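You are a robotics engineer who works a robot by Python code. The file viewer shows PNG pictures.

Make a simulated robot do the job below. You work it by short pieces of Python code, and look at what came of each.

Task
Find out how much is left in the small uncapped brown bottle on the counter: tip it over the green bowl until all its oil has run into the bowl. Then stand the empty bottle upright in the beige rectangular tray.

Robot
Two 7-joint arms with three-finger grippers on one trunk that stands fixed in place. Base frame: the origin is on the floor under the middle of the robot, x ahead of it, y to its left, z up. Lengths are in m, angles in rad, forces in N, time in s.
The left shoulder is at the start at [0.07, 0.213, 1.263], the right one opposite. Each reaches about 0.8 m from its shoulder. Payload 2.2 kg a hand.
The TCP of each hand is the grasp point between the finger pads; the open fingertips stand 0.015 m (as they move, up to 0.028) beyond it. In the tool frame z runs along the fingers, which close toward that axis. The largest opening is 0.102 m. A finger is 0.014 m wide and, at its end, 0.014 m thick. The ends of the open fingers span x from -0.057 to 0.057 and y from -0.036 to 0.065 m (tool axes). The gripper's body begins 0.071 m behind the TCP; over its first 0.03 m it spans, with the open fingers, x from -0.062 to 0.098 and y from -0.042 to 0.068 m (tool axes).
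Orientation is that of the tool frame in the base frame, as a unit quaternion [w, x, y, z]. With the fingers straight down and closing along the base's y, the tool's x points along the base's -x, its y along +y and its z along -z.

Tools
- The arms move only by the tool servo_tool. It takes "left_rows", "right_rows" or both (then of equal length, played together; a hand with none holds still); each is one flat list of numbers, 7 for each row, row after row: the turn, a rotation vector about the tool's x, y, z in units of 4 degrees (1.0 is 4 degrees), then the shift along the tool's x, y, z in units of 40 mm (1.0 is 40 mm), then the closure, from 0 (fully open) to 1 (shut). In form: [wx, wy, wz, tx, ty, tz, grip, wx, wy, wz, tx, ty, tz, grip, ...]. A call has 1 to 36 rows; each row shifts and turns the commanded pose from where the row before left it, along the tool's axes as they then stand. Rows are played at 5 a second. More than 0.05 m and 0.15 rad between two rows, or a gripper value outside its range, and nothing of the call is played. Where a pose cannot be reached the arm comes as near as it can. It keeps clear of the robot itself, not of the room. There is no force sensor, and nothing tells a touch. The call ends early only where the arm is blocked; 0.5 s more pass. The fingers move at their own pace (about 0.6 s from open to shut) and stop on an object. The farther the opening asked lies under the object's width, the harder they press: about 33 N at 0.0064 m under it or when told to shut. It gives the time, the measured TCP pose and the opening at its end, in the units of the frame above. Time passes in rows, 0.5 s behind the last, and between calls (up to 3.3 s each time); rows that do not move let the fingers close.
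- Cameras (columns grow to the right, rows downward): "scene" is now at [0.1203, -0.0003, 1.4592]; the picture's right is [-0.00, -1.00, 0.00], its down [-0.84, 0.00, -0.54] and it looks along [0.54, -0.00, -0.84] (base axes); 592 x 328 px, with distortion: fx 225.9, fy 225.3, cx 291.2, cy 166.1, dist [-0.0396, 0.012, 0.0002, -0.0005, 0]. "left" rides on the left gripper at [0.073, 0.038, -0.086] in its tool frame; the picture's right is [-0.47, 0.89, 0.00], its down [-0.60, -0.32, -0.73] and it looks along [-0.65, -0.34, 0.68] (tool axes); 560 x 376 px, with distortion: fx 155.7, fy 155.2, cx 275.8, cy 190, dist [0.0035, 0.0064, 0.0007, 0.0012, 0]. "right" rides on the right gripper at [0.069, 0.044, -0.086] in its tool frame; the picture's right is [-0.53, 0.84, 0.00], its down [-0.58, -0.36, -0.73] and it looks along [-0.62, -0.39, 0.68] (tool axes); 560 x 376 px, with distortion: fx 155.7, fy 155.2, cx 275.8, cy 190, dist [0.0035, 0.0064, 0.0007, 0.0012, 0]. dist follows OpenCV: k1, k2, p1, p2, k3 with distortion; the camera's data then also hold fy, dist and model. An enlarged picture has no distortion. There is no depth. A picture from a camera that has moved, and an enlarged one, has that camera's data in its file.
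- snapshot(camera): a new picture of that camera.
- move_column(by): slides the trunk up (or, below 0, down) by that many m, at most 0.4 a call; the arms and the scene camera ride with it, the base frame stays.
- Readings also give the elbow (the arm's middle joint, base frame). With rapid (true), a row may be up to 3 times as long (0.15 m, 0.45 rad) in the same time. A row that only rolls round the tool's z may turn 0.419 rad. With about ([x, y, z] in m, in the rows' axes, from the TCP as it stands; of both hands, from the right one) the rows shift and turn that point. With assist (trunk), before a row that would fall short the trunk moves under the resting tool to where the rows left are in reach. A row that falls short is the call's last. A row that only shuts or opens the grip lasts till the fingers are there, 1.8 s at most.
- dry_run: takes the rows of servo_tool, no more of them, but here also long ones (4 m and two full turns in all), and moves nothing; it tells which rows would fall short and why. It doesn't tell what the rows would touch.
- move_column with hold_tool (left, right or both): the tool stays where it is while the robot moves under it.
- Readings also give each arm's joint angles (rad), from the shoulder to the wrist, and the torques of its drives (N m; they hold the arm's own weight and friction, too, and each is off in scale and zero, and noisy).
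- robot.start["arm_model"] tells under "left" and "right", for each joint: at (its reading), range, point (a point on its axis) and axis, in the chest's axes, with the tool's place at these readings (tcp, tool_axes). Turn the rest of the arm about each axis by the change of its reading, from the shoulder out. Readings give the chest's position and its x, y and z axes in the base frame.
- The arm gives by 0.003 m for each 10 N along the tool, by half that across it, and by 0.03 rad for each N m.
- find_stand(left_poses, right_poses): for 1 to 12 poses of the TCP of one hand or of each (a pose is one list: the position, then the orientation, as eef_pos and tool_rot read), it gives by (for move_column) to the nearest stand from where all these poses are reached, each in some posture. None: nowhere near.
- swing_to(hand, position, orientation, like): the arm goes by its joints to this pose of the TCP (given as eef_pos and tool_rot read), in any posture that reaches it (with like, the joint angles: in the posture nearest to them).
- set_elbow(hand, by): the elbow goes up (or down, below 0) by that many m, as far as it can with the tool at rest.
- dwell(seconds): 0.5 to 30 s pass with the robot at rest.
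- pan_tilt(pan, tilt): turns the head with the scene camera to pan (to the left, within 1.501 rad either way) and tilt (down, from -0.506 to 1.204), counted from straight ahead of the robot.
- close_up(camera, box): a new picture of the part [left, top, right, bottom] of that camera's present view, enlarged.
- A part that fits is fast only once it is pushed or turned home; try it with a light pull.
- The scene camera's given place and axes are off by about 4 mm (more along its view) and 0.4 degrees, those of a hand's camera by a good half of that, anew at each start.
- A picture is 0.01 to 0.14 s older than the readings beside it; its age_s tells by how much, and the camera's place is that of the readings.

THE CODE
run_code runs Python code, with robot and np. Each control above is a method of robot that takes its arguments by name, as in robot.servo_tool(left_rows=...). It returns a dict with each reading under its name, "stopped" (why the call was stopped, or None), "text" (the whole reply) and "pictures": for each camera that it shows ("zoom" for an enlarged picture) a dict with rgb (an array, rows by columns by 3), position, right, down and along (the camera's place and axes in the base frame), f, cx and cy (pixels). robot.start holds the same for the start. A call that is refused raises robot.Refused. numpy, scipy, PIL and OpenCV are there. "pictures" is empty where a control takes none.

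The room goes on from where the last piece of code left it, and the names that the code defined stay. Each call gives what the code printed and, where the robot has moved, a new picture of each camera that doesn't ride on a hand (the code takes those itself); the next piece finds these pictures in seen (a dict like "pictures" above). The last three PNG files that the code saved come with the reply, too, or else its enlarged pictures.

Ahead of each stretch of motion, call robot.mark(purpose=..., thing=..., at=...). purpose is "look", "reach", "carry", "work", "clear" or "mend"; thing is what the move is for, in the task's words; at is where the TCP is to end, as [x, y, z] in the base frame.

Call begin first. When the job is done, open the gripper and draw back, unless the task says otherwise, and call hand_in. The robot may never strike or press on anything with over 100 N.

Request:
begin()

```text
The code runs in /workdir/runs/start0.
t: 0.0
left_eef_pos: [0.4388, 0.1446, 1.1824]
left_tool_rot: [0.0, 0.0, 1.0, 0.0]
left_width: 0.1001
left_joint angles: [1.684, 0.672, -1.271, 1.838, -1.377, 1.902, -1.929]
left_joint torques: [15.26, 1.43, 7.91, -0.9, -0.16, 0.1, 0.07]
left_elbow: [0.3211, 0.3821, 1.3006]
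right_eef_pos: [0.4202, -0.2838, 1.2072]
right_tool_rot: [0.0, 0.0, 1.0, 0.0]
right_width: 0.0996
right_joint angles: [1.702, 1.042, -1.197, 1.873, -1.346, 2.011, -2.246]
right_joint torques: [15.23, -0.96, 6.88, -1.02, 0.1, -0.24, 0.06]
right_elbow: [0.2434, -0.4615, 1.2955]
trunk travel left (down, up): [-0.8, 0.14]
chest position: [0.0009, 0.0002, 1.2632]
chest axes: [[1.0, 0.0, 0.0], [0.0, 1.0, 0.0], [0.0, 0.0, 1.0]]
head pan, tilt: [-0.003, 1.0]
at 0 s; pictures: scene
```

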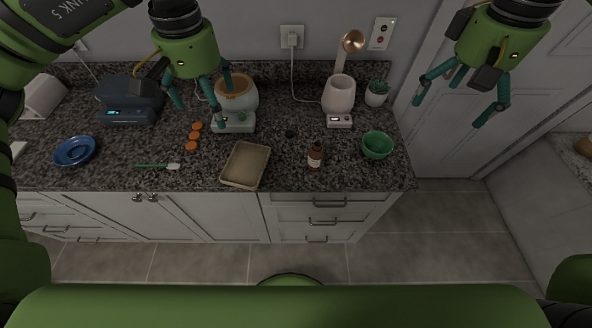

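```python
import numpy as np, json
from PIL import Image
s=robot.start
print(s.keys())
for k,v in s.items():
    if k not in('pictures','text'): print(k,v)
for k,v in s['pictures'].items(): print(k,{a:b for a,b in v.items() if a!='rgb'})
z=robot.close_up(camera='scene',box=[205,105,405,205])
print(z['text'])
p=z['pictures']['zoom']; print({a:b for a,b in p.items() if a!='rgb'}, p['rgb'].shape)
Image.fromarray(p['rgb']).save('z0.png')
z0=p
r=robot.snapshot(camera='right'); pr0=r['pictures']['right']; Image.fromarray(pr0['rgb']).resize((1120,752)).save('r0.png')
r=robot.snapshot(camera='left'); pl0=r['pictures']['left']; Image.fromarray(pl0['rgb']).resize((1120,752)).save('l0.png')
print({a:b for a,b in pr0.items() if a!='rgb'});print({a:b for a,b in pl0.items() if a!='rgb'})
```

```text
dict_keys(['stopped', 'text', 't', 'left_eef_pos', 'left_tool_rot', 'left_width', 'left_joint angles', 'left_joint torques', 'left_elbow', 'right_eef_pos', 'right_tool_rot', 'right_width', 'right_joint angles', 'right_joint torques', 'right_elbow', 'trunk travel left (down, up)', 'chest position', 'chest axes', 'head pan, tilt', 'pictures', 'arm_model'])
stopped None
t 0.0
left_eef_pos [0.4388, 0.1446, 1.1824]
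left_tool_rot [0.0, 0.0, 1.0, 0.0]
left_width 0.1001
left_joint angles [1.684, 0.672, -1.271, 1.838, -1.377, 1.902, -1.929]
left_joint torques [15.26, 1.43, 7.91, -0.9, -0.16, 0.1, 0.07]
left_elbow [0.3211, 0.3821, 1.3006]
right_eef_pos [0.4202, -0.2838, 1.2072]
right_tool_rot [0.0, 0.0, 1.0, 0.0]
right_width 0.0996
right_joint angles [1.702, 1.042, -1.197, 1.873, -1.346, 2.011, -2.246]
right_joint torques [15.23, -0.96, 6.88, -1.02, 0.1, -0.24, 0.06]
right_elbow [0.2434, -0.4615, 1.2955]
trunk travel left (down, up) [-0.8, 0.14]
chest position [0.0009, 0.0002, 1.2632]
chest axes [[1.0, 0.0, 0.0], [0.0, 1.0, 0.0], [0.0, 0.0, 1.0]]
head pan, tilt [-0.003, 1.0]
arm_model {'left': {'at': [1.68494, 0.67178, -1.26973, 1.83783, -1.37706, 1.90223, -1.92807], 'range': [[-1.15192, 2.96706], [-0.40143, 2.56563], [-2.56563, 2.56563], [0.03491, 2.51327], [-2.86234, 2.86234], [-2.00713, 2.00713], [-3.00197, 3.00197]], 'point': [[0.07, 0.1462, 0.0], [0.07, 0.2133, 0.0], [0.1404, 0.2696, 0.0081], [0.3205, 0.3795, 0.0373], [0.3759, 0.3122, 0.0715], [0.4387, 0.1446, 0.1332], [0.4387, 0.1446, 0.0782]], 'axis': [[0.0, -1.0, 0.0], [-0.1138, 0.0, 0.9935], [-0.7776, -0.6224, -0.0891], [0.292, -0.232, -0.9278], [-0.3319, 0.8852, -0.3259], [0.9364, 0.3509, -0.0004], [0.0003, 0.0005, 1.0]], 'slides': [False, False, False, False, False, False, False], 'tcp': [0.4387, 0.1445, -0.0803], 'tool_axes': [[-1.0, -0.0013, 0.0003], [-0.0013, 1.0, -0.0005], [-0.0003, -0.0005, -1.0]]}, 'right': {'at': [1.70222, 1.04196, -1.19799, 1.87344, -1.34565, 2.00992, -2.24641], 'range': [[-1.15192, 2.96706], [-0.40143, 2.56563], [-2.56563, 2.56563], [0.03491, 2.51327], [-2.86234, 2.86234], [-2.00713, 2.00713], [-3.00197, 3.00197]], 'point': [[0.07, -0.1462, 0.0], [0.07, -0.2133, 0.0], [0.1153, -0.2914, 0.006], [0.2424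, -0.4602, 0.0333], [0.313, -0.417, 0.077], [0.4202, -0.2834, 0.1576], [0.4202, -0.2833, 0.1026]], 'axis': [[0.0, -1.0, 0.0], [0.131, 0.0, -0.9914], [0.5001, -0.8634, 0.0661], [-0.4338, -0.1837, 0.8821], [0.5663, 0.7058, 0.4255], [-0.7799, 0.6259, -0.0001], [0.0003, 0.0002, -1.0]], 'slides': [False, False, False, False, False, False, False], 'tcp': [0.4202, -0.2833, -0.0559], 'tool_axes': [[-1.0, 0.0005, -0.0003], [0.0005, 1.0, 0.0002], [0.0003, 0.0002, -1.0]]}}
scene {'position': array([ 1.2030e-01, -3.0000e-04,  1.4592e+00]), 'right': array([-0.0034, -1.    ,  0.    ]), 'down': array([-0.8416,  0.0028, -0.5401]), 'along': array([ 0.5401, -0.0018, -0.8416]), 'f': 225.9, 'cx': 291.2, 'cy': 166.1, 'fy': 225.3, 'dist': array([-0.0396,  0.012 ,  0.0002, -0.0005,  0.    ]), 'model': 'radial', 'age_s': 0.043}
right {'position': array([ 0.3522, -0.2397,  1.2922]), 'right': array([5.350e-01, 8.448e-01, 1.000e-04]), 'down': array([ 0.5771, -0.3655,  0.7303]), 'along': array([ 0.617 , -0.3907, -0.6832]), 'f': 155.7, 'cx': 275.8, 'cy': 190.0, 'fy': 155.2, 'dist': array([0.0035, 0.0064, 0.0007, 0.0012, 0.    ]), 'model': 'radial', 'age_s': 0.052}
left {'position': array([0.3667, 0.1821, 1.2678]), 'right': array([ 0.4638,  0.886 , -0.0012]), 'down': array([ 0.6044, -0.3154,  0.7316]), 'along': array([ 0.6478, -0.3401, -0.6817]), 'f': 155.7, 'cx': 275.8, 'cy': 190.0, 'fy': 155.2, 'dist': array([0.0035, 0.0064, 0.0007, 0.0012, 0.    ]), 'model': 'radial', 'age_s': 0.027}
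2.93 times; it has an f, cx and cy of its own
{'position': array([ 1.2030e-01, -3.0000e-04,  1.4592e+00]), 'right': array([-0.0034, -1.    ,  0.    ]), 'down': array([-0.8416,  0.0028, -0.5401]), 'along': array([ 0.5401, -0.0018, -0.8416]), 'f': 661.5, 'cx': 254.3, 'cy': 197.2, 'age_s': 0.043} (328, 592, 3)
{'position': array([ 0.3522, -0.2397,  1.2922]), 'right': array([5.350e-01, 8.448e-01, 1.000e-04]), 'down': array([ 0.5771, -0.3655,  0.7303]), 'along': array([ 0.617 , -0.3907, -0.6832]), 'f': 155.7, 'cx': 275.8, 'cy': 190.0, 'fy': 155.2, 'dist': array([0.0035, 0.0064, 0.0007, 0.0012, 0.    ]), 'model': 'radial', 'age_s': 0.052}
{'position': array([0.3667, 0.1821, 1.2678]), 'right': array([ 0.4638,  0.886 , -0.0012]), 'down': array([ 0.6044, -0.3154,  0.7316]), 'along': array([ 0.6478, -0.3401, -0.6817]), 'f': 155.7, 'cx': 275.8, 'cy': 190.0, 'fy': 155.2, 'dist': array([0.0035, 0.0064, 0.0007, 0.0012, 0.    ]), 'model': 'radial', 'age_s': 0.027}
at 0 s; pictures: z0.png, r0.png, l0.png
```

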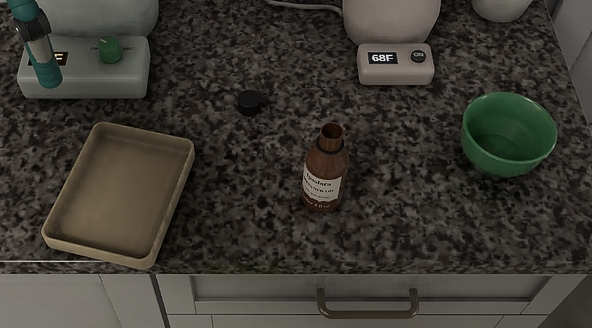

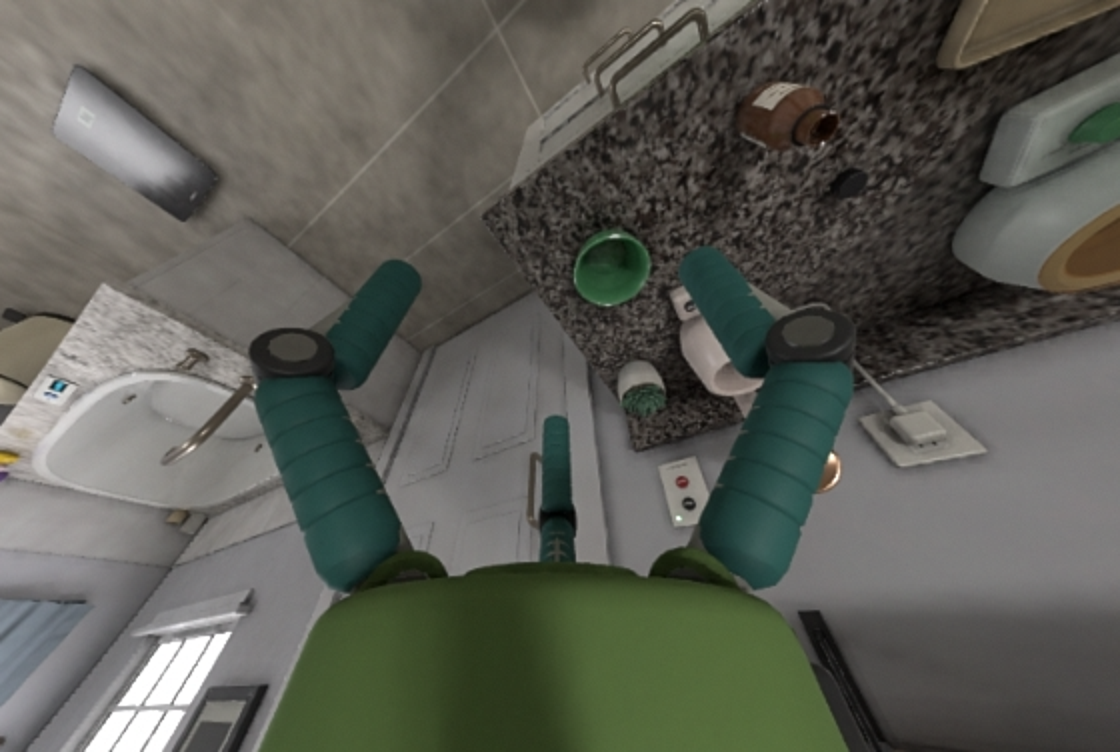

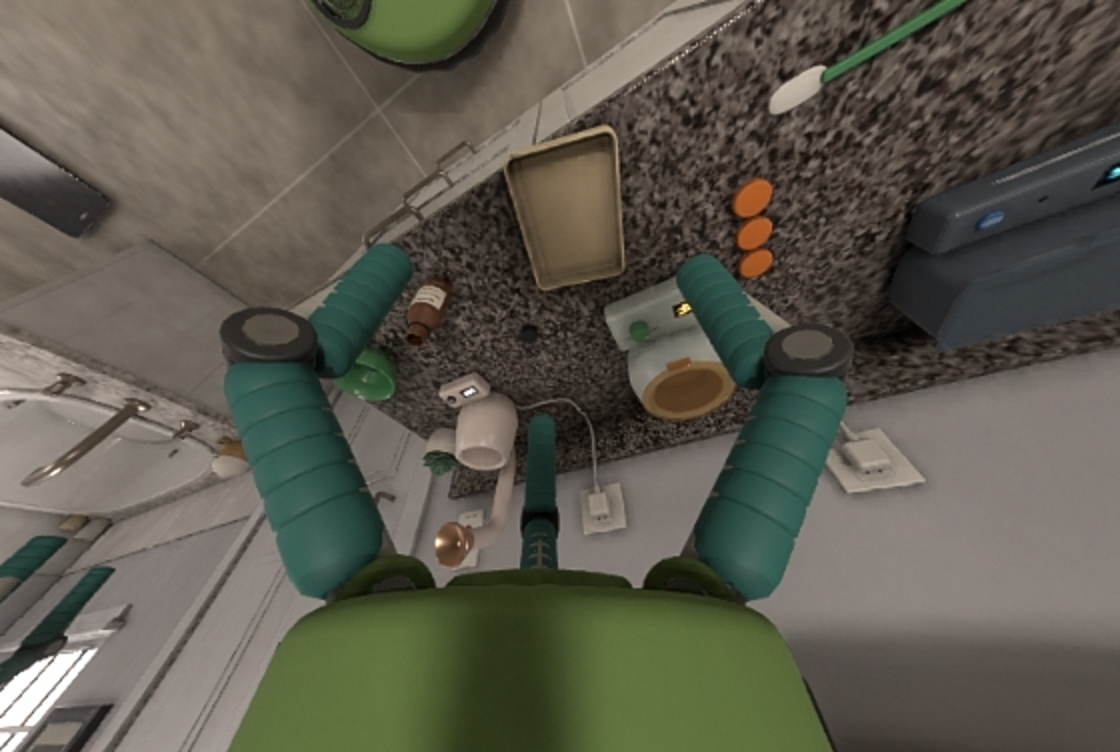

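```python
def zoom(cam,box,name=None,scale=2):
    z=robot.close_up(camera=cam,box=box); p=z['pictures']['zoom']
    if name:
        im=Image.fromarray(p['rgb']); im.resize((im.width*scale,im.height*scale),Image.LANCZOS).save(name)
    print(name,p['f'],p['cx'],p['cy'],p['rgb'].shape)
    return p
zs_b=zoom('scene',[270,125,368,179],'a.png')
zr_b=zoom('right',[355,25,448,88],'b.png')
zl_b=zoom('left',[165,125,258,188],'c.png')
```

```text
a.png 1357.4 127.3 249.6 (328, 592, 3)
b.png 929.9 -453.9 973.5 (375, 560, 3)
c.png 924.0 661.0 387.2 (375, 560, 3)
at 0 s; pictures: a.png, b.png, c.png
```

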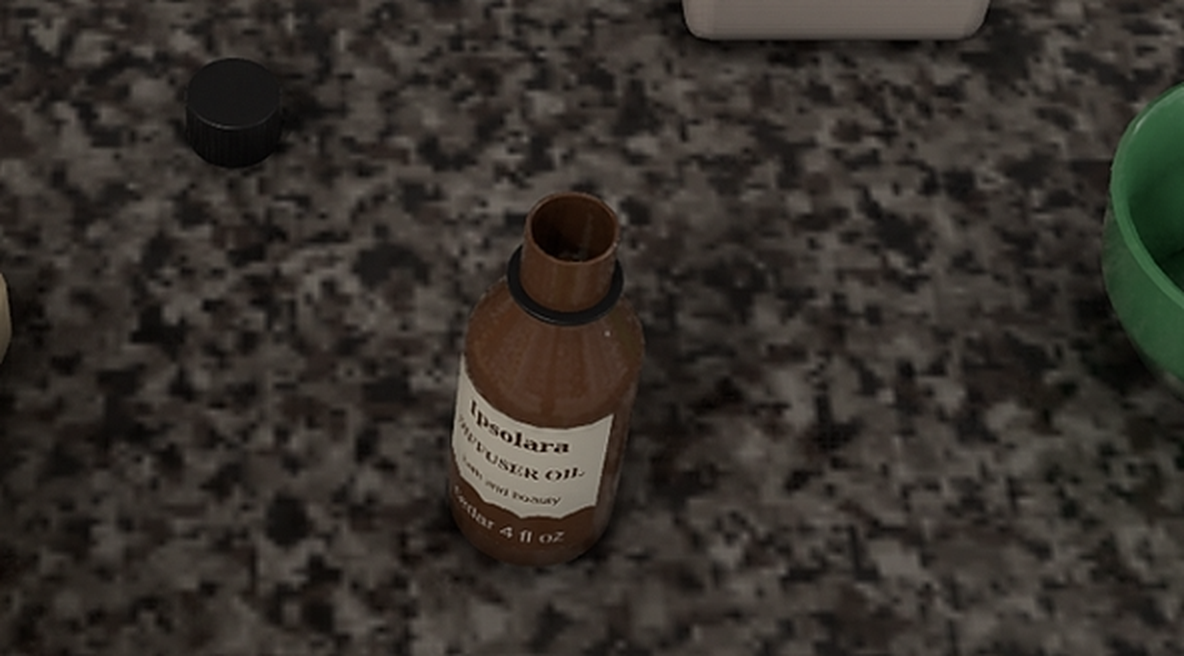

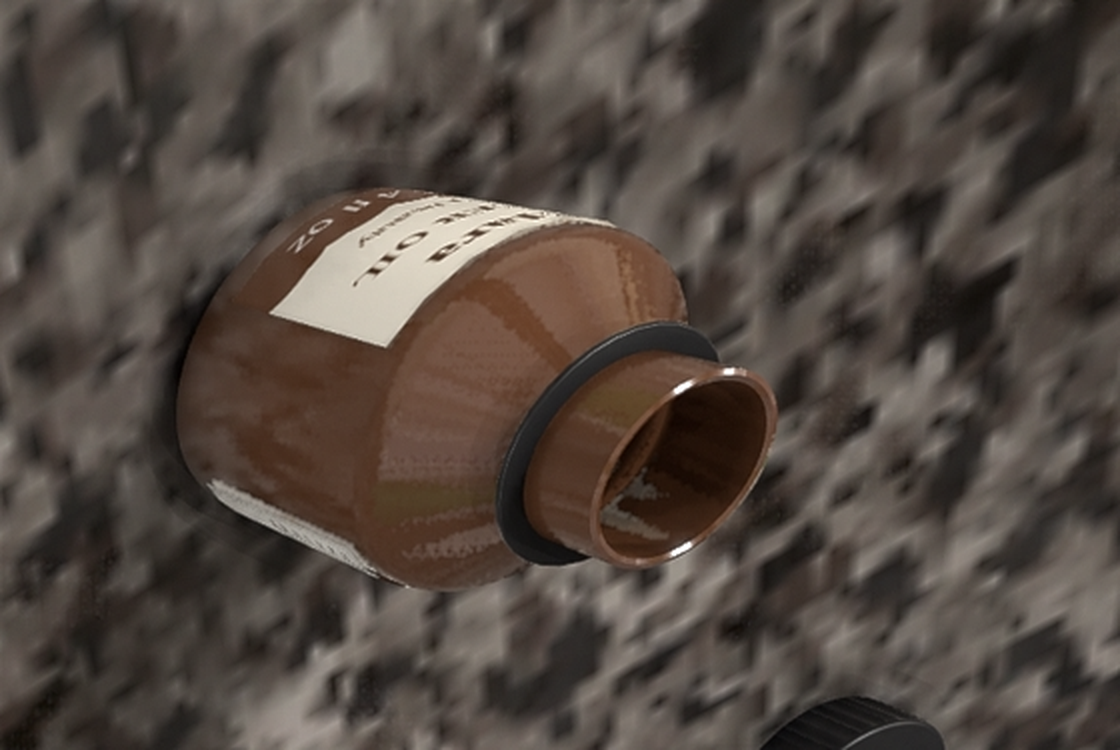

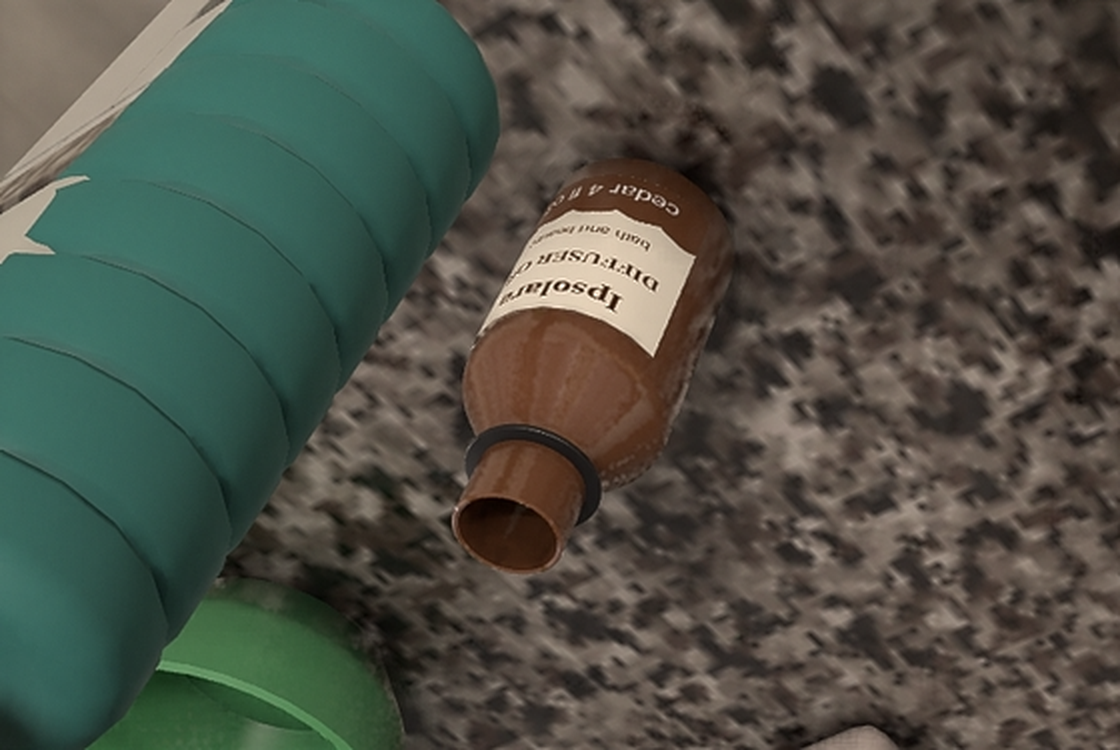

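```python
import cv2
from scipy.spatial.transform import Rotation as Rot
def ray(p,u,v):
    if 'dist' in p and p.get('dist') is not None:
        K=np.array([[p['f'],0,p['cx']],[0,p.get('fy',p['f']),p['cy']],[0,0,1]])
        x,y=cv2.undistortPoints(np.array([[[u,v]]],float),K,np.array(p['dist']))[0,0]
    else:
        x,y=(u-p['cx'])/p['f'],(v-p['cy'])/p['f']
    d=x*np.array(p['right'])+y*np.array(p['down'])+np.array(p['along'])
    return np.array(p['position']),d/np.linalg.norm(d)
def ray2(p,u,v,s=2): return ray(p,(u+.5)/s-.5,(v+.5)/s-.5)
def tri(rs):
    A=sum(np.eye(3)-np.outer(d,d) for o,d in rs); b=sum((np.eye(3)-np.outer(d,d))@o for o,d in rs)
    X=np.linalg.solve(A,b)
    return X,[round(float(np.linalg.norm(np.cross(X-o,d))),4) for o,d in rs]
def onz(r,z):
    o,d=r; return o+d*(z-o[2])/d[2]
def proj(p,X):
    X=np.atleast_2d(X)-p['position']
    c=np.stack([X@p['right'],X@p['down'],X@p['along']],1)
    if 'dist' in p:
        K=np.array([[p['f'],0,p['cx']],[0,p.get('fy',p['f']),p['cy']],[0,0,1]])
        return cv2.projectPoints(c,np.zeros(3),np.zeros(3),K,np.array(p['dist']))[0][:,0]
    return c[:,:2]/c[:,2:]*p['f']+[p['cx'],p['cy']]
print('mouth',tri([ray2(zs_b,573,228),ray2(zr_b,684,467),ray2(zl_b,508,535)]))
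print('mouth',tri([ray2(zr_b,684,467),ray2(zl_b,508,535)]))
print('label UR',tri([ray2(zs_b,613,414),ray2(zr_b,389,347)]))
print('label LR',tri([ray2(zs_b,597,505),ray2(zr_b,271,314)]))
zs_w=zoom('scene',[330,115,428,169],'a.png')
zr_w=zoom('right',[262,102,355,165],'b.png')
zl_w=zoom('left',[140,155,233,218],'c.png')
```

```text
mouth (array([ 0.50736428, -0.07871789,  0.97095596]), [0.0045, 0.0029, 0.0028])
mouth (array([ 0.50723719, -0.0817725 ,  0.97129074]), [0.001, 0.001])
label UR (array([ 0.49679869, -0.08970056,  0.9096816 ]), [0.0008, 0.0008])
label LR (array([ 0.4966835 , -0.09020246,  0.86832871]), [0.0008, 0.0008])
a.png 1334.3 -229.4 309.2 (328, 592, 3)
b.png 925.2 86.5 524.0 (375, 560, 3)
c.png 925.2 809.2 208.7 (375, 560, 3)
at 0 s; pictures: a.png, b.png, c.png
```

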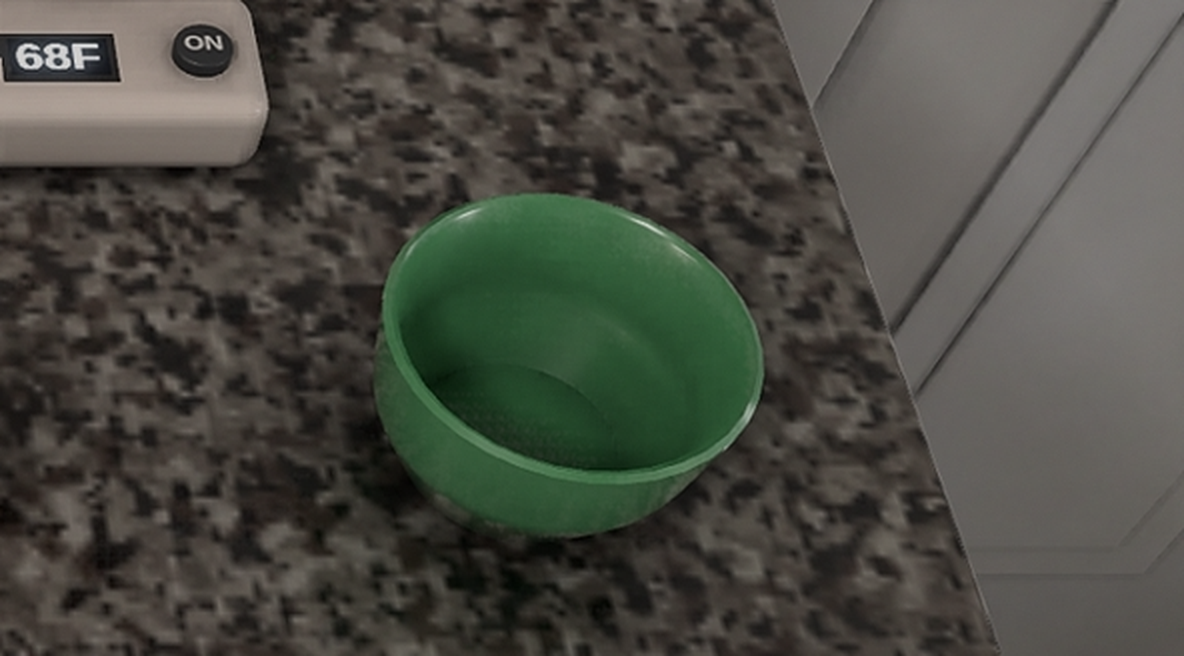

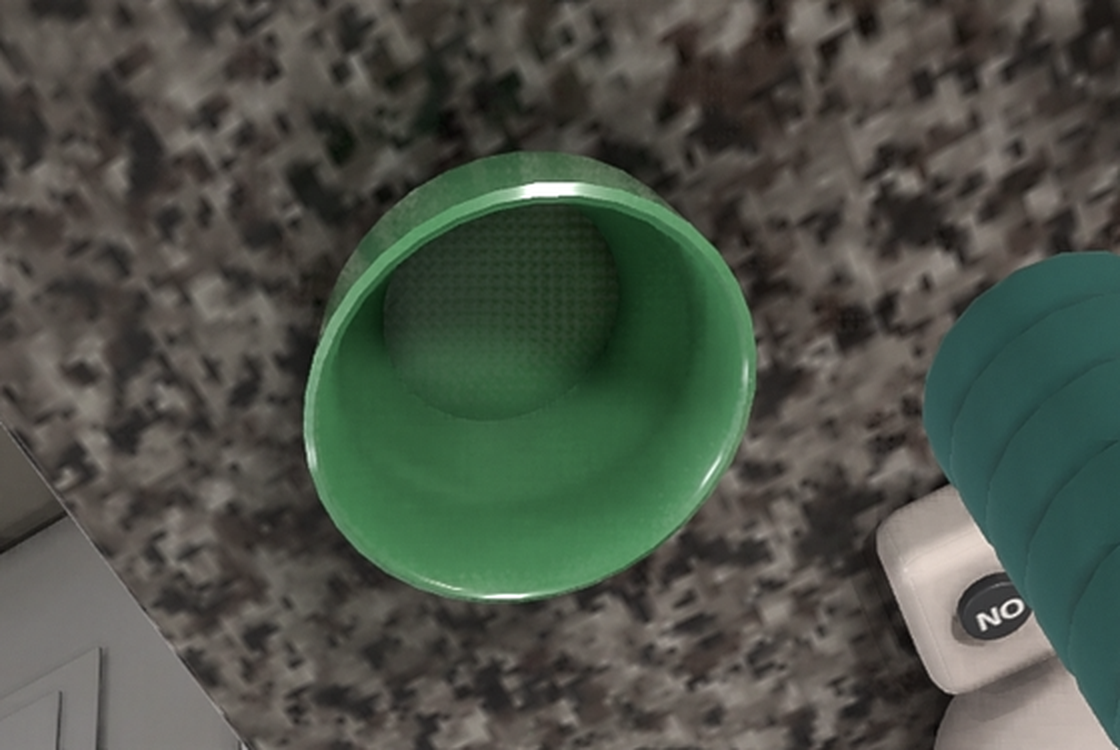

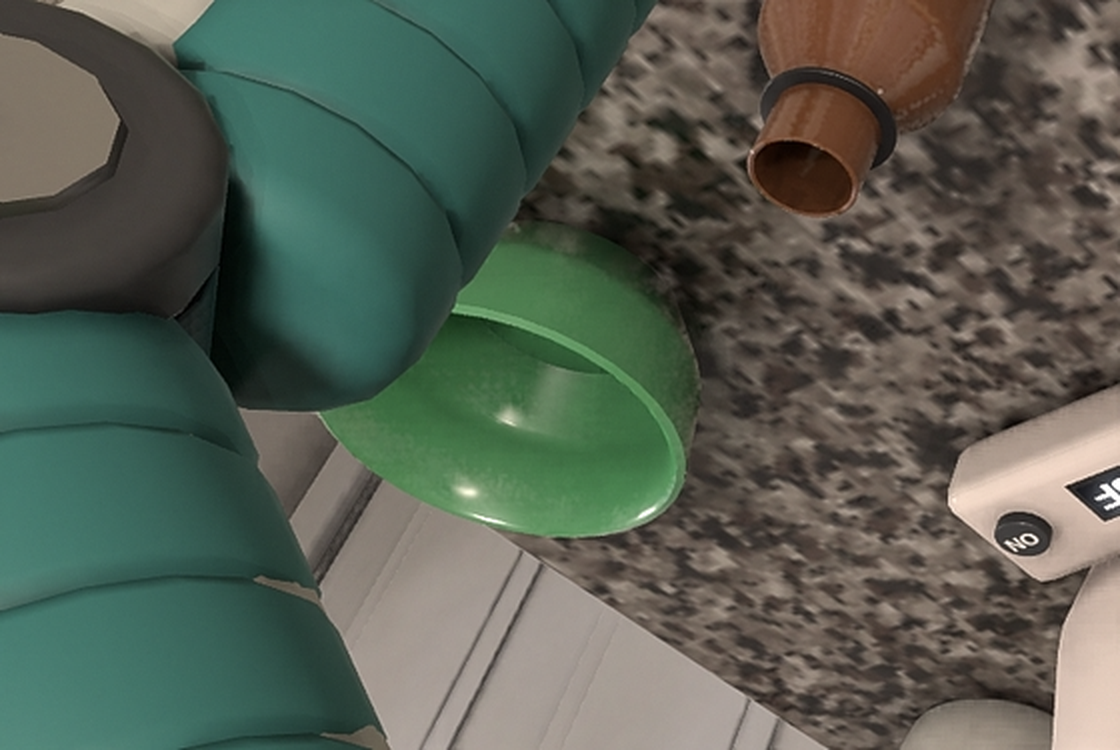

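```python
from scipy.optimize import least_squares
def fitcirc(obs,x0):
    def res(x):
        out=[]
        for p,pts in obs:
            for u,v in pts:
                P=onz(ray2(p,u,v),x[2]); out.append(np.hypot(*(P[:2]-x[:2]))-x[3])
        return out
    r=least_squares(res,x0); return r.x.round(4),np.abs(r.fun).max().round(4)
S=[(383,300),(410,240),(470,204),(545,193),(640,215),(720,272),(764,362),(735,437),(680,473),(610,484),(510,462),(425,398)]
Rr=[(304,430),(325,335),(385,255),(470,200),(555,183),(660,204),(730,270),(757,365),(725,480),(640,565),(515,602),(400,580),(330,515)]
L=[(460,303),(560,331),(650,392),(686,470),(660,518),(570,537),(470,520),(380,477),(330,432)]
print(fitcirc([(zs_w,S),(zr_w,Rr),(zl_w,L)],[.55,-.27,.9,.05]))
print(fitcirc([(zr_w,Rr),(zl_w,L)],[.55,-.27,.9,.05]))
print('ON',tri([ray2(zs_w,203,45),ray2(zr_w,997,610),ray2(zl_w,1021,540)]))
zs_t=zoom('scene',[195,135,303,195],'a.png')
zl_t=zoom('left',[220,55,360,149],'b.png')
zs_d=zoom('scene',[260,15,460,135],'c.png')
```

```text
(array([ 0.5634, -0.2787,  0.9099,  0.0493]), np.float64(0.0075))
(array([ 0.5649, -0.2818,  0.9093,  0.0496]), np.float64(0.0018))
ON (array([ 0.6892503 , -0.20284688,  0.88823033]), [0.0053, 0.0033, 0.0025])
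a.png 1224.4 526.5 170.0 (328, 592, 3)
b.png 623.3 223.7 539.6 (375, 560, 3)
c.png 593.0 108.9 410.0 (328, 592, 3)
at 0 s; pictures: a.png, b.png, c.png
```

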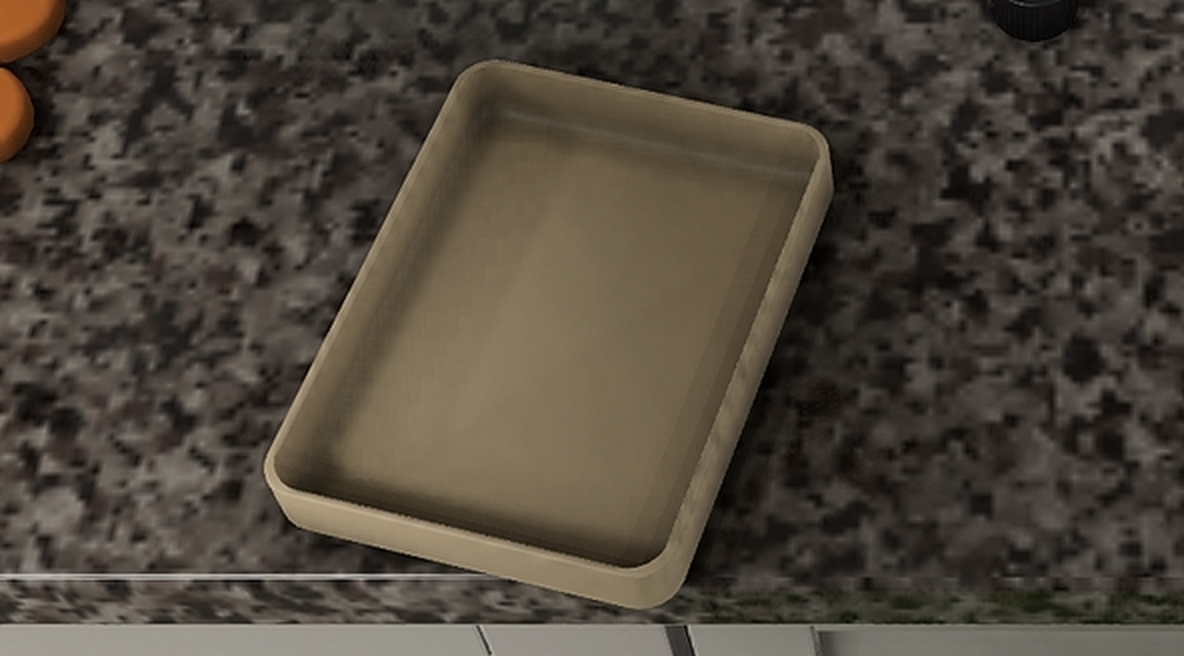

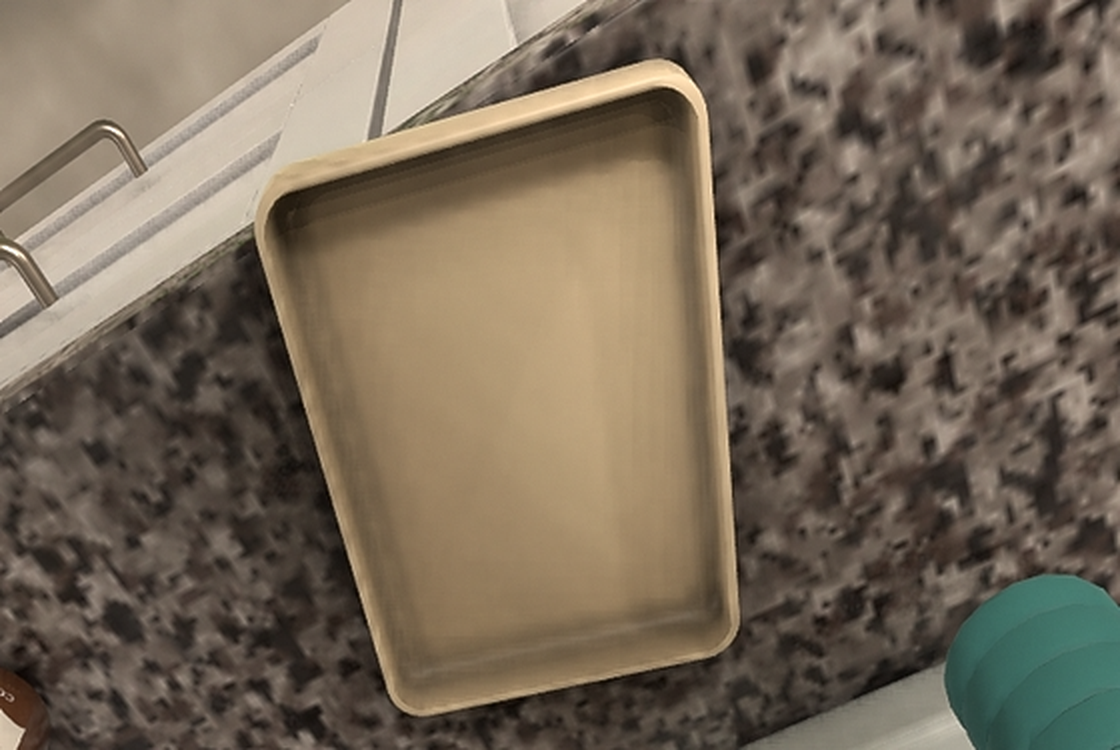

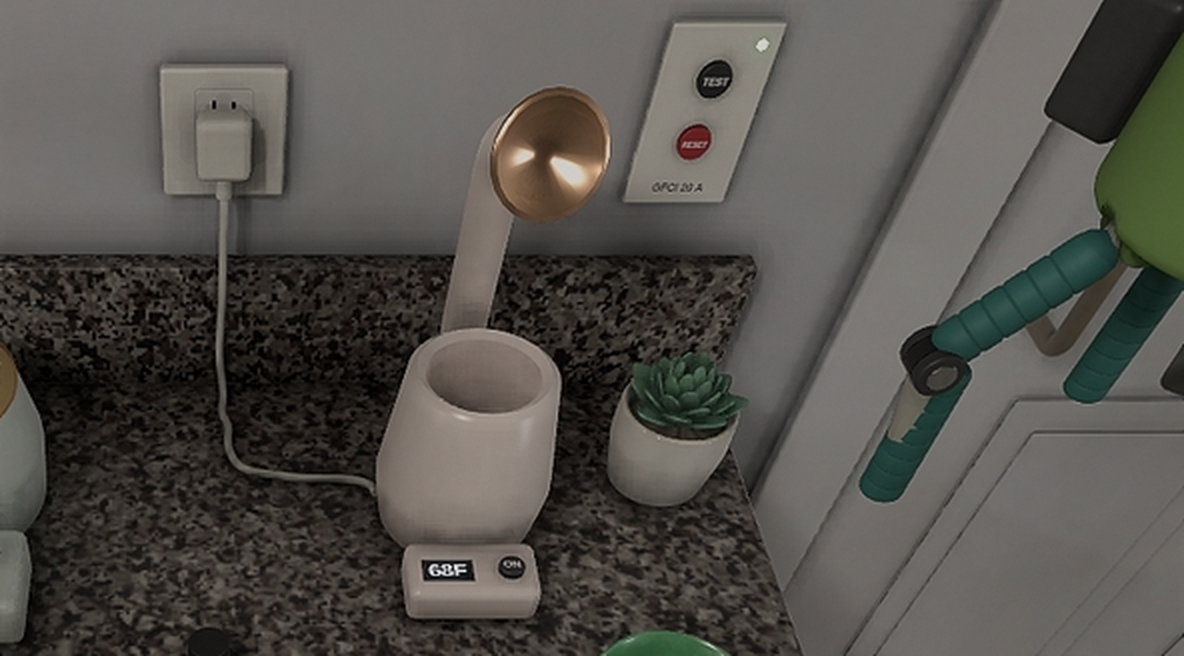

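```python
def ortho(p,x0,x1,y0,y1,z,res=0.001):
    xs=np.arange(x1,x0,-res); ys=np.arange(y1,y0,-res)
    X,Y=np.meshgrid(xs,ys,indexing='ij')
    P=np.stack([X.ravel(),Y.ravel(),np.full(X.size,z)],1)
    uv=proj(p,P).reshape(X.shape+(2,)).astype(np.float32)
    return cv2.remap(p['rgb'],uv[...,0],uv[...,1],cv2.INTER_LINEAR)
zR=robot.close_up(camera='right',box=[300,0,500,134])['pictures']['zoom']
zL=robot.close_up(camera='left',box=[170,70,350,191])['pictures']['zoom']
zS=robot.close_up(camera='scene',box=[230,115,370,193])['pictures']['zoom']
def g(im): 
    a=cv2.cvtColor(im,cv2.COLOR_RGB2GRAY).astype(np.float32); return cv2.GaussianBlur(a,(0,0),1.0)
for (x0,x1,y0,y1) in [(0.47,0.56,-0.03,0.04),(0.63,0.68,-0.10,0.04)]:
  for z in [0.83,0.84,0.85,0.86]:
    out=[]
    for A,B in[(zR,zL),(zR,zS),(zL,zS)]:
        a=g(ortho(A,x0,x1,y0,y1,z)); b=g(ortho(B,x0-.025,x1+.025,y0-.025,y1+.025,z))
        m=cv2.matchTemplate(b,a,cv2.TM_CCOEFF_NORMED); i,j=np.unravel_index(m.argmax(),m.shape)
        out.append((int(25-i),int(25-j),round(float(m.max()),2)))
    print(z,out)
Image.fromarray(np.hstack([ortho(p,0.4,0.75,-0.2,0.25,0.845) for p in (zR,zL,zS)])).save('a.png')
```

```text
0.83 [(-4, -22, 0.67), (6, -5, 0.64), (10, 17, 0.95)]
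0.84 [(-4, -12, 0.7), (3, 0, 0.69), (7, 13, 0.96)]
0.85 [(-4, -3, 0.7), (0, 6, 0.69), (4, 8, 0.98)]
0.86 [(-4, 7, 0.68), (-3, 11, 0.68), (1, 4, 0.98)]
0.83 [(-4, -23, 0.94), (3, -5, 0.93), (7, 17, 0.9)]
0.84 [(-4, -13, 0.94), (1, 0, 0.93), (4, 12, 0.92)]
0.85 [(-4, -3, 0.94), (-1, 5, 0.94), (2, 8, 0.94)]
0.86 [(-4, 7, 0.93), (-3, 10, 0.94), (0, 3, 0.95)]
at 0 s; pictures: a.png
```

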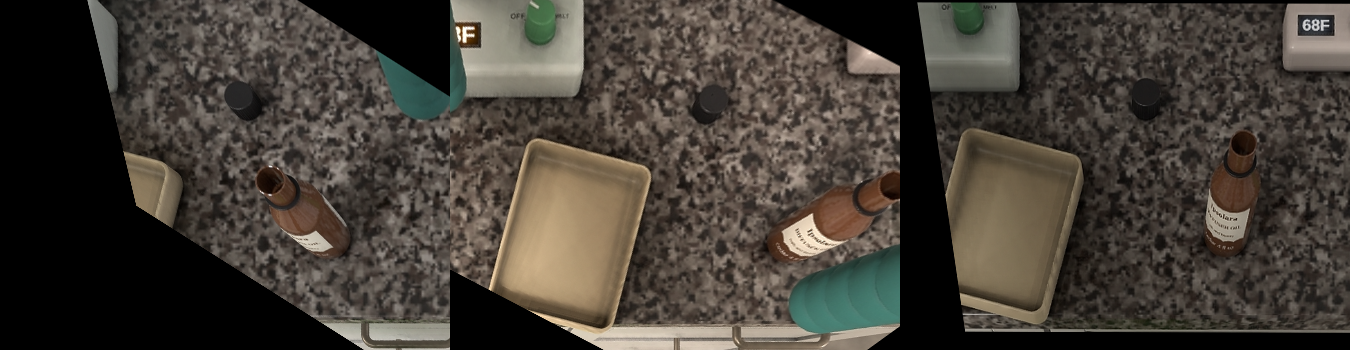

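```python
zs_g=zoom('scene',[395,0,575,140],'a.png')
zs_gl=zoom('scene',[120,0,290,130],'b.png')
zr_f=zoom('right',[110,100,445,325],'c.png')
```

```text
a.png 508.1 -116.0 387.5 (328, 592, 3)
b.png 547.3 511.0 415.9 (328, 592, 3)
c.png 260.4 278.2 150.7 (375, 560, 3)
at 0 s; pictures: a.png, b.png, c.png
```

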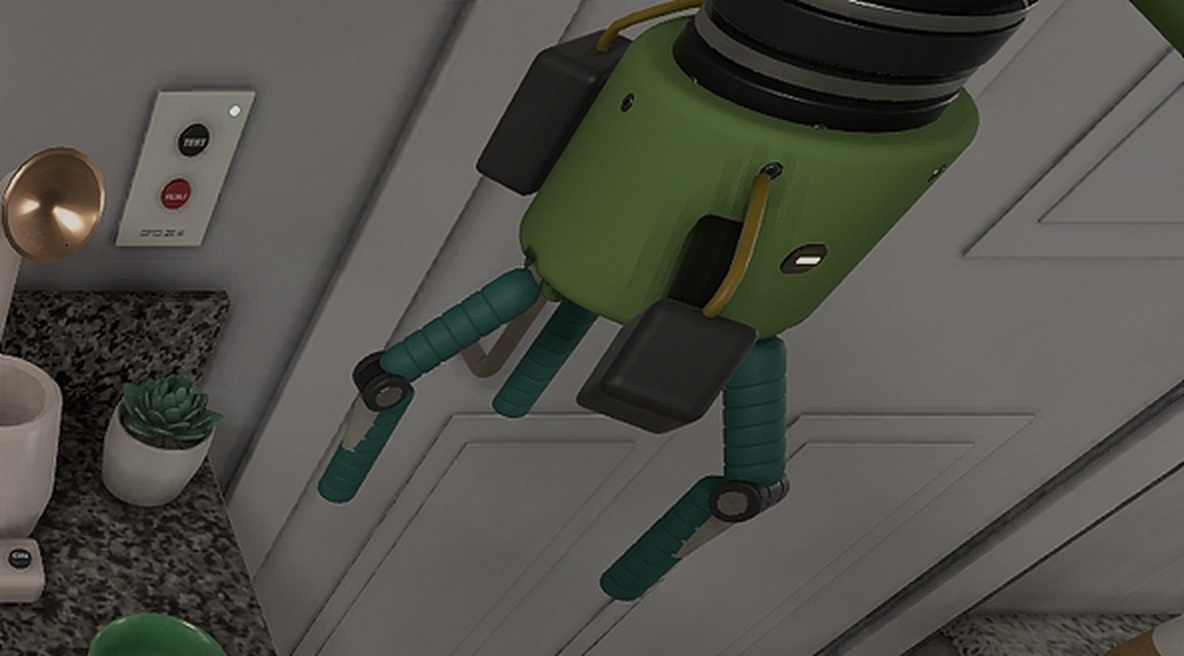

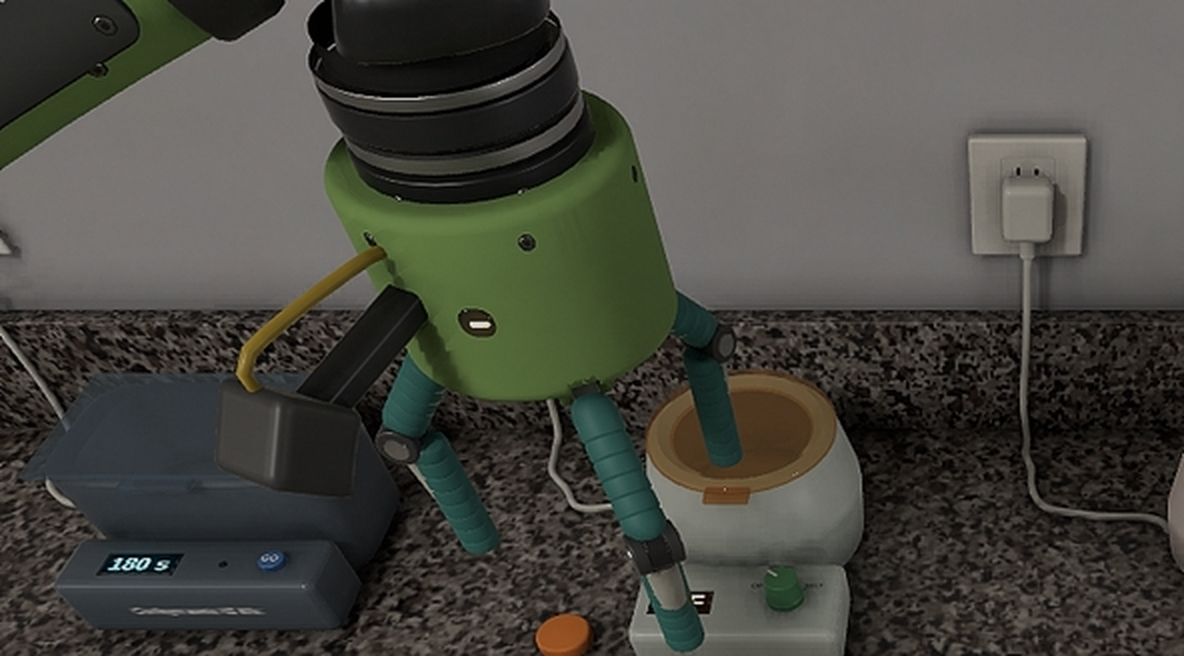

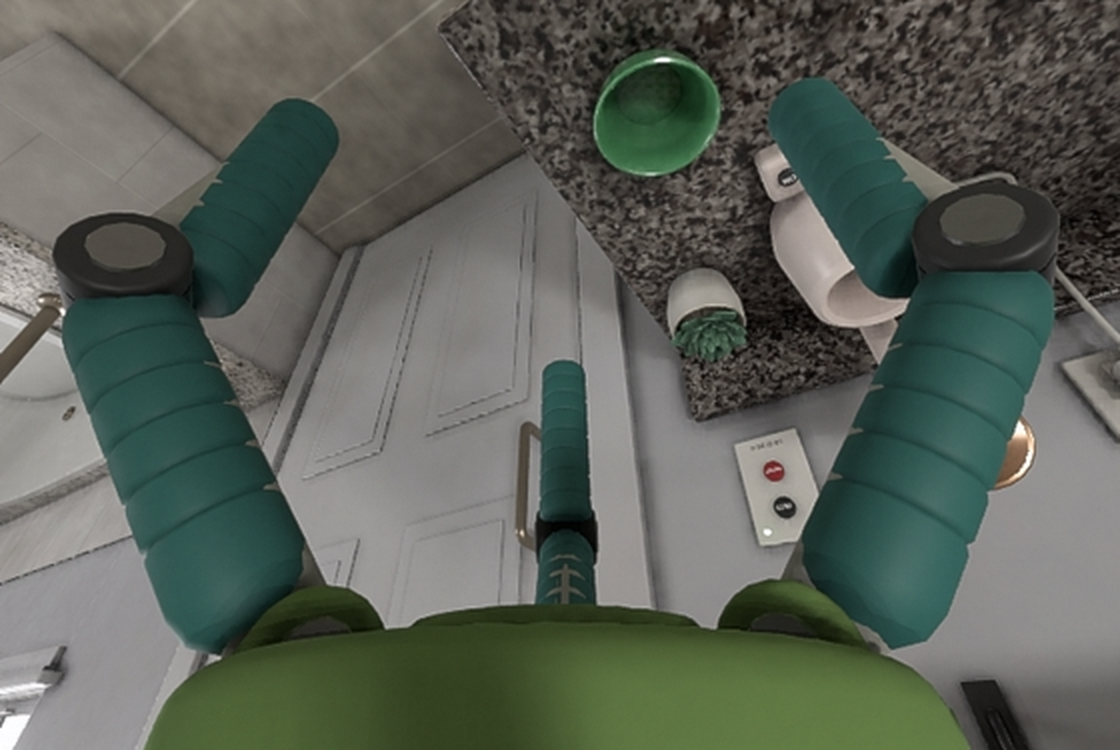

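```python
def Rq(q): return Rot.from_quat([q[1],q[2],q[3],q[0]]).as_matrix()
def qR(R):
    x,y,z,w=Rot.from_matrix(R).as_quat(); return [w,x,y,z]
pR=np.array(s['right_eef_pos']); RR=Rq(s['right_tool_rot'])
def tt(*a):
    X,e=tri(list(a)); L=RR.T@(X-pR); return L.round(4),np.hypot(L[0],L[1]).round(4),np.degrees(np.arctan2(L[1],L[0])).round(1),e
print('thumb tip',tt(ray2(zs_g,337,487),ray2(zr_f,806,110)))
print('f330 tip',tt(ray2(zs_g,621,583),ray2(zr_f,303,128)))
print('f210 tip',tt(ray2(zs_g,511,403),ray2(zr_f,563,372)))
print('thumb knuckle face',tt(ray2(zs_g,388,396),ray2(zr_f,982,217)))
print('f330 knuckle face',tt(ray2(zs_g,734,503),ray2(zr_f,124,245)))
print('thumb base',tt(ray2(zs_g,520,288),ray2(zr_f,885,580)))
# tray rim corners
cs=[(470,65),(820,132),(660,562),(268,480)]
cl=[(735,645),(398,708),(265,205),(688,92)]
for a,b in zip(cs,cl): 
    X,e=tri([ray2(zs_t,*a),ray2(zl_t,*b)]); print(X.round(4),e, onz(ray2(zl_t,*b),0.88).round(4), onz(ray2(zs_t,*a),0.88).round(4))
# bottle outline overlay
def overlay(p,c,prof,name,s=2):
    im=cv2.resize(p['rgb'],None,fx=s,fy=s,interpolation=cv2.INTER_CUBIC).copy()
    t=np.linspace(0,2*np.pi,80)
    for r,z in prof:
        P=np.stack([c[0]+r*np.cos(t),c[1]+r*np.sin(t),np.full_like(t,z)],1)
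        uv=(proj(p,P)+.5)*s-.5
        cv2.polylines(im,[np.round(uv*8).astype(np.int32)],True,(0,255,255),1,cv2.LINE_AA,3)
    Image.fromarray(im).save(name)
prof=[(0.0225,0.856),(0.0225,0.92),(0.014,0.952),(0.0105,0.9713)]
overlay(zl_b,[0.5082,-0.0818],prof,'a.png'); overlay(zr_b,[0.5062,-0.0818],prof,'b.png')
overlay(zs_b,[0.5075,-0.0745],prof,'c.png')
```

```text
thumb tip (array([-0.0065,  0.061 ,  0.0207]), np.float64(0.0613), np.float64(96.1), [0.0011, 0.0011])
f330 tip (array([ 0.0494, -0.0239,  0.0136]), np.float64(0.0549), np.float64(-25.8), [0.0039, 0.0039])
f210 tip (array([-0.08  , -0.0463,  0.0377]), np.float64(0.0924), np.float64(-149.9), [0.0006, 0.0006])
thumb knuckle face (array([ 0.0012,  0.0691, -0.0284]), np.float64(0.0692), np.float64(89.0), [0.0006, 0.0006])
f330 knuckle face (array([ 0.0616, -0.0162, -0.037 ]), np.float64(0.0637), np.float64(-14.8), [0.0034, 0.0034])
thumb base (array([-0.0051,  0.0421, -0.0657]), np.float64(0.0424), np.float64(96.9), [0.0025, 0.0025])
[0.5861 0.172  0.8882] [0.0009, 0.0009] [0.5918 0.1713 0.88  ] [0.5918 0.1749 0.88  ]
[0.5522 0.0658 0.8971] [0.0005, 0.0005] [0.5602 0.0608 0.88  ] [0.5659 0.0676 0.88  ]
[0.4169 0.1024 0.8889] [0.0011, 0.0011] [0.4172 0.1014 0.88  ] [0.4225 0.1032 0.88  ]
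[0.4433 0.2072 0.8895] [0.0013, 0.0013] [0.4461 0.2068 0.88  ] [0.4478 0.2116 0.88  ]
at 0 s; pictures: a.png, b.png, c.png
```

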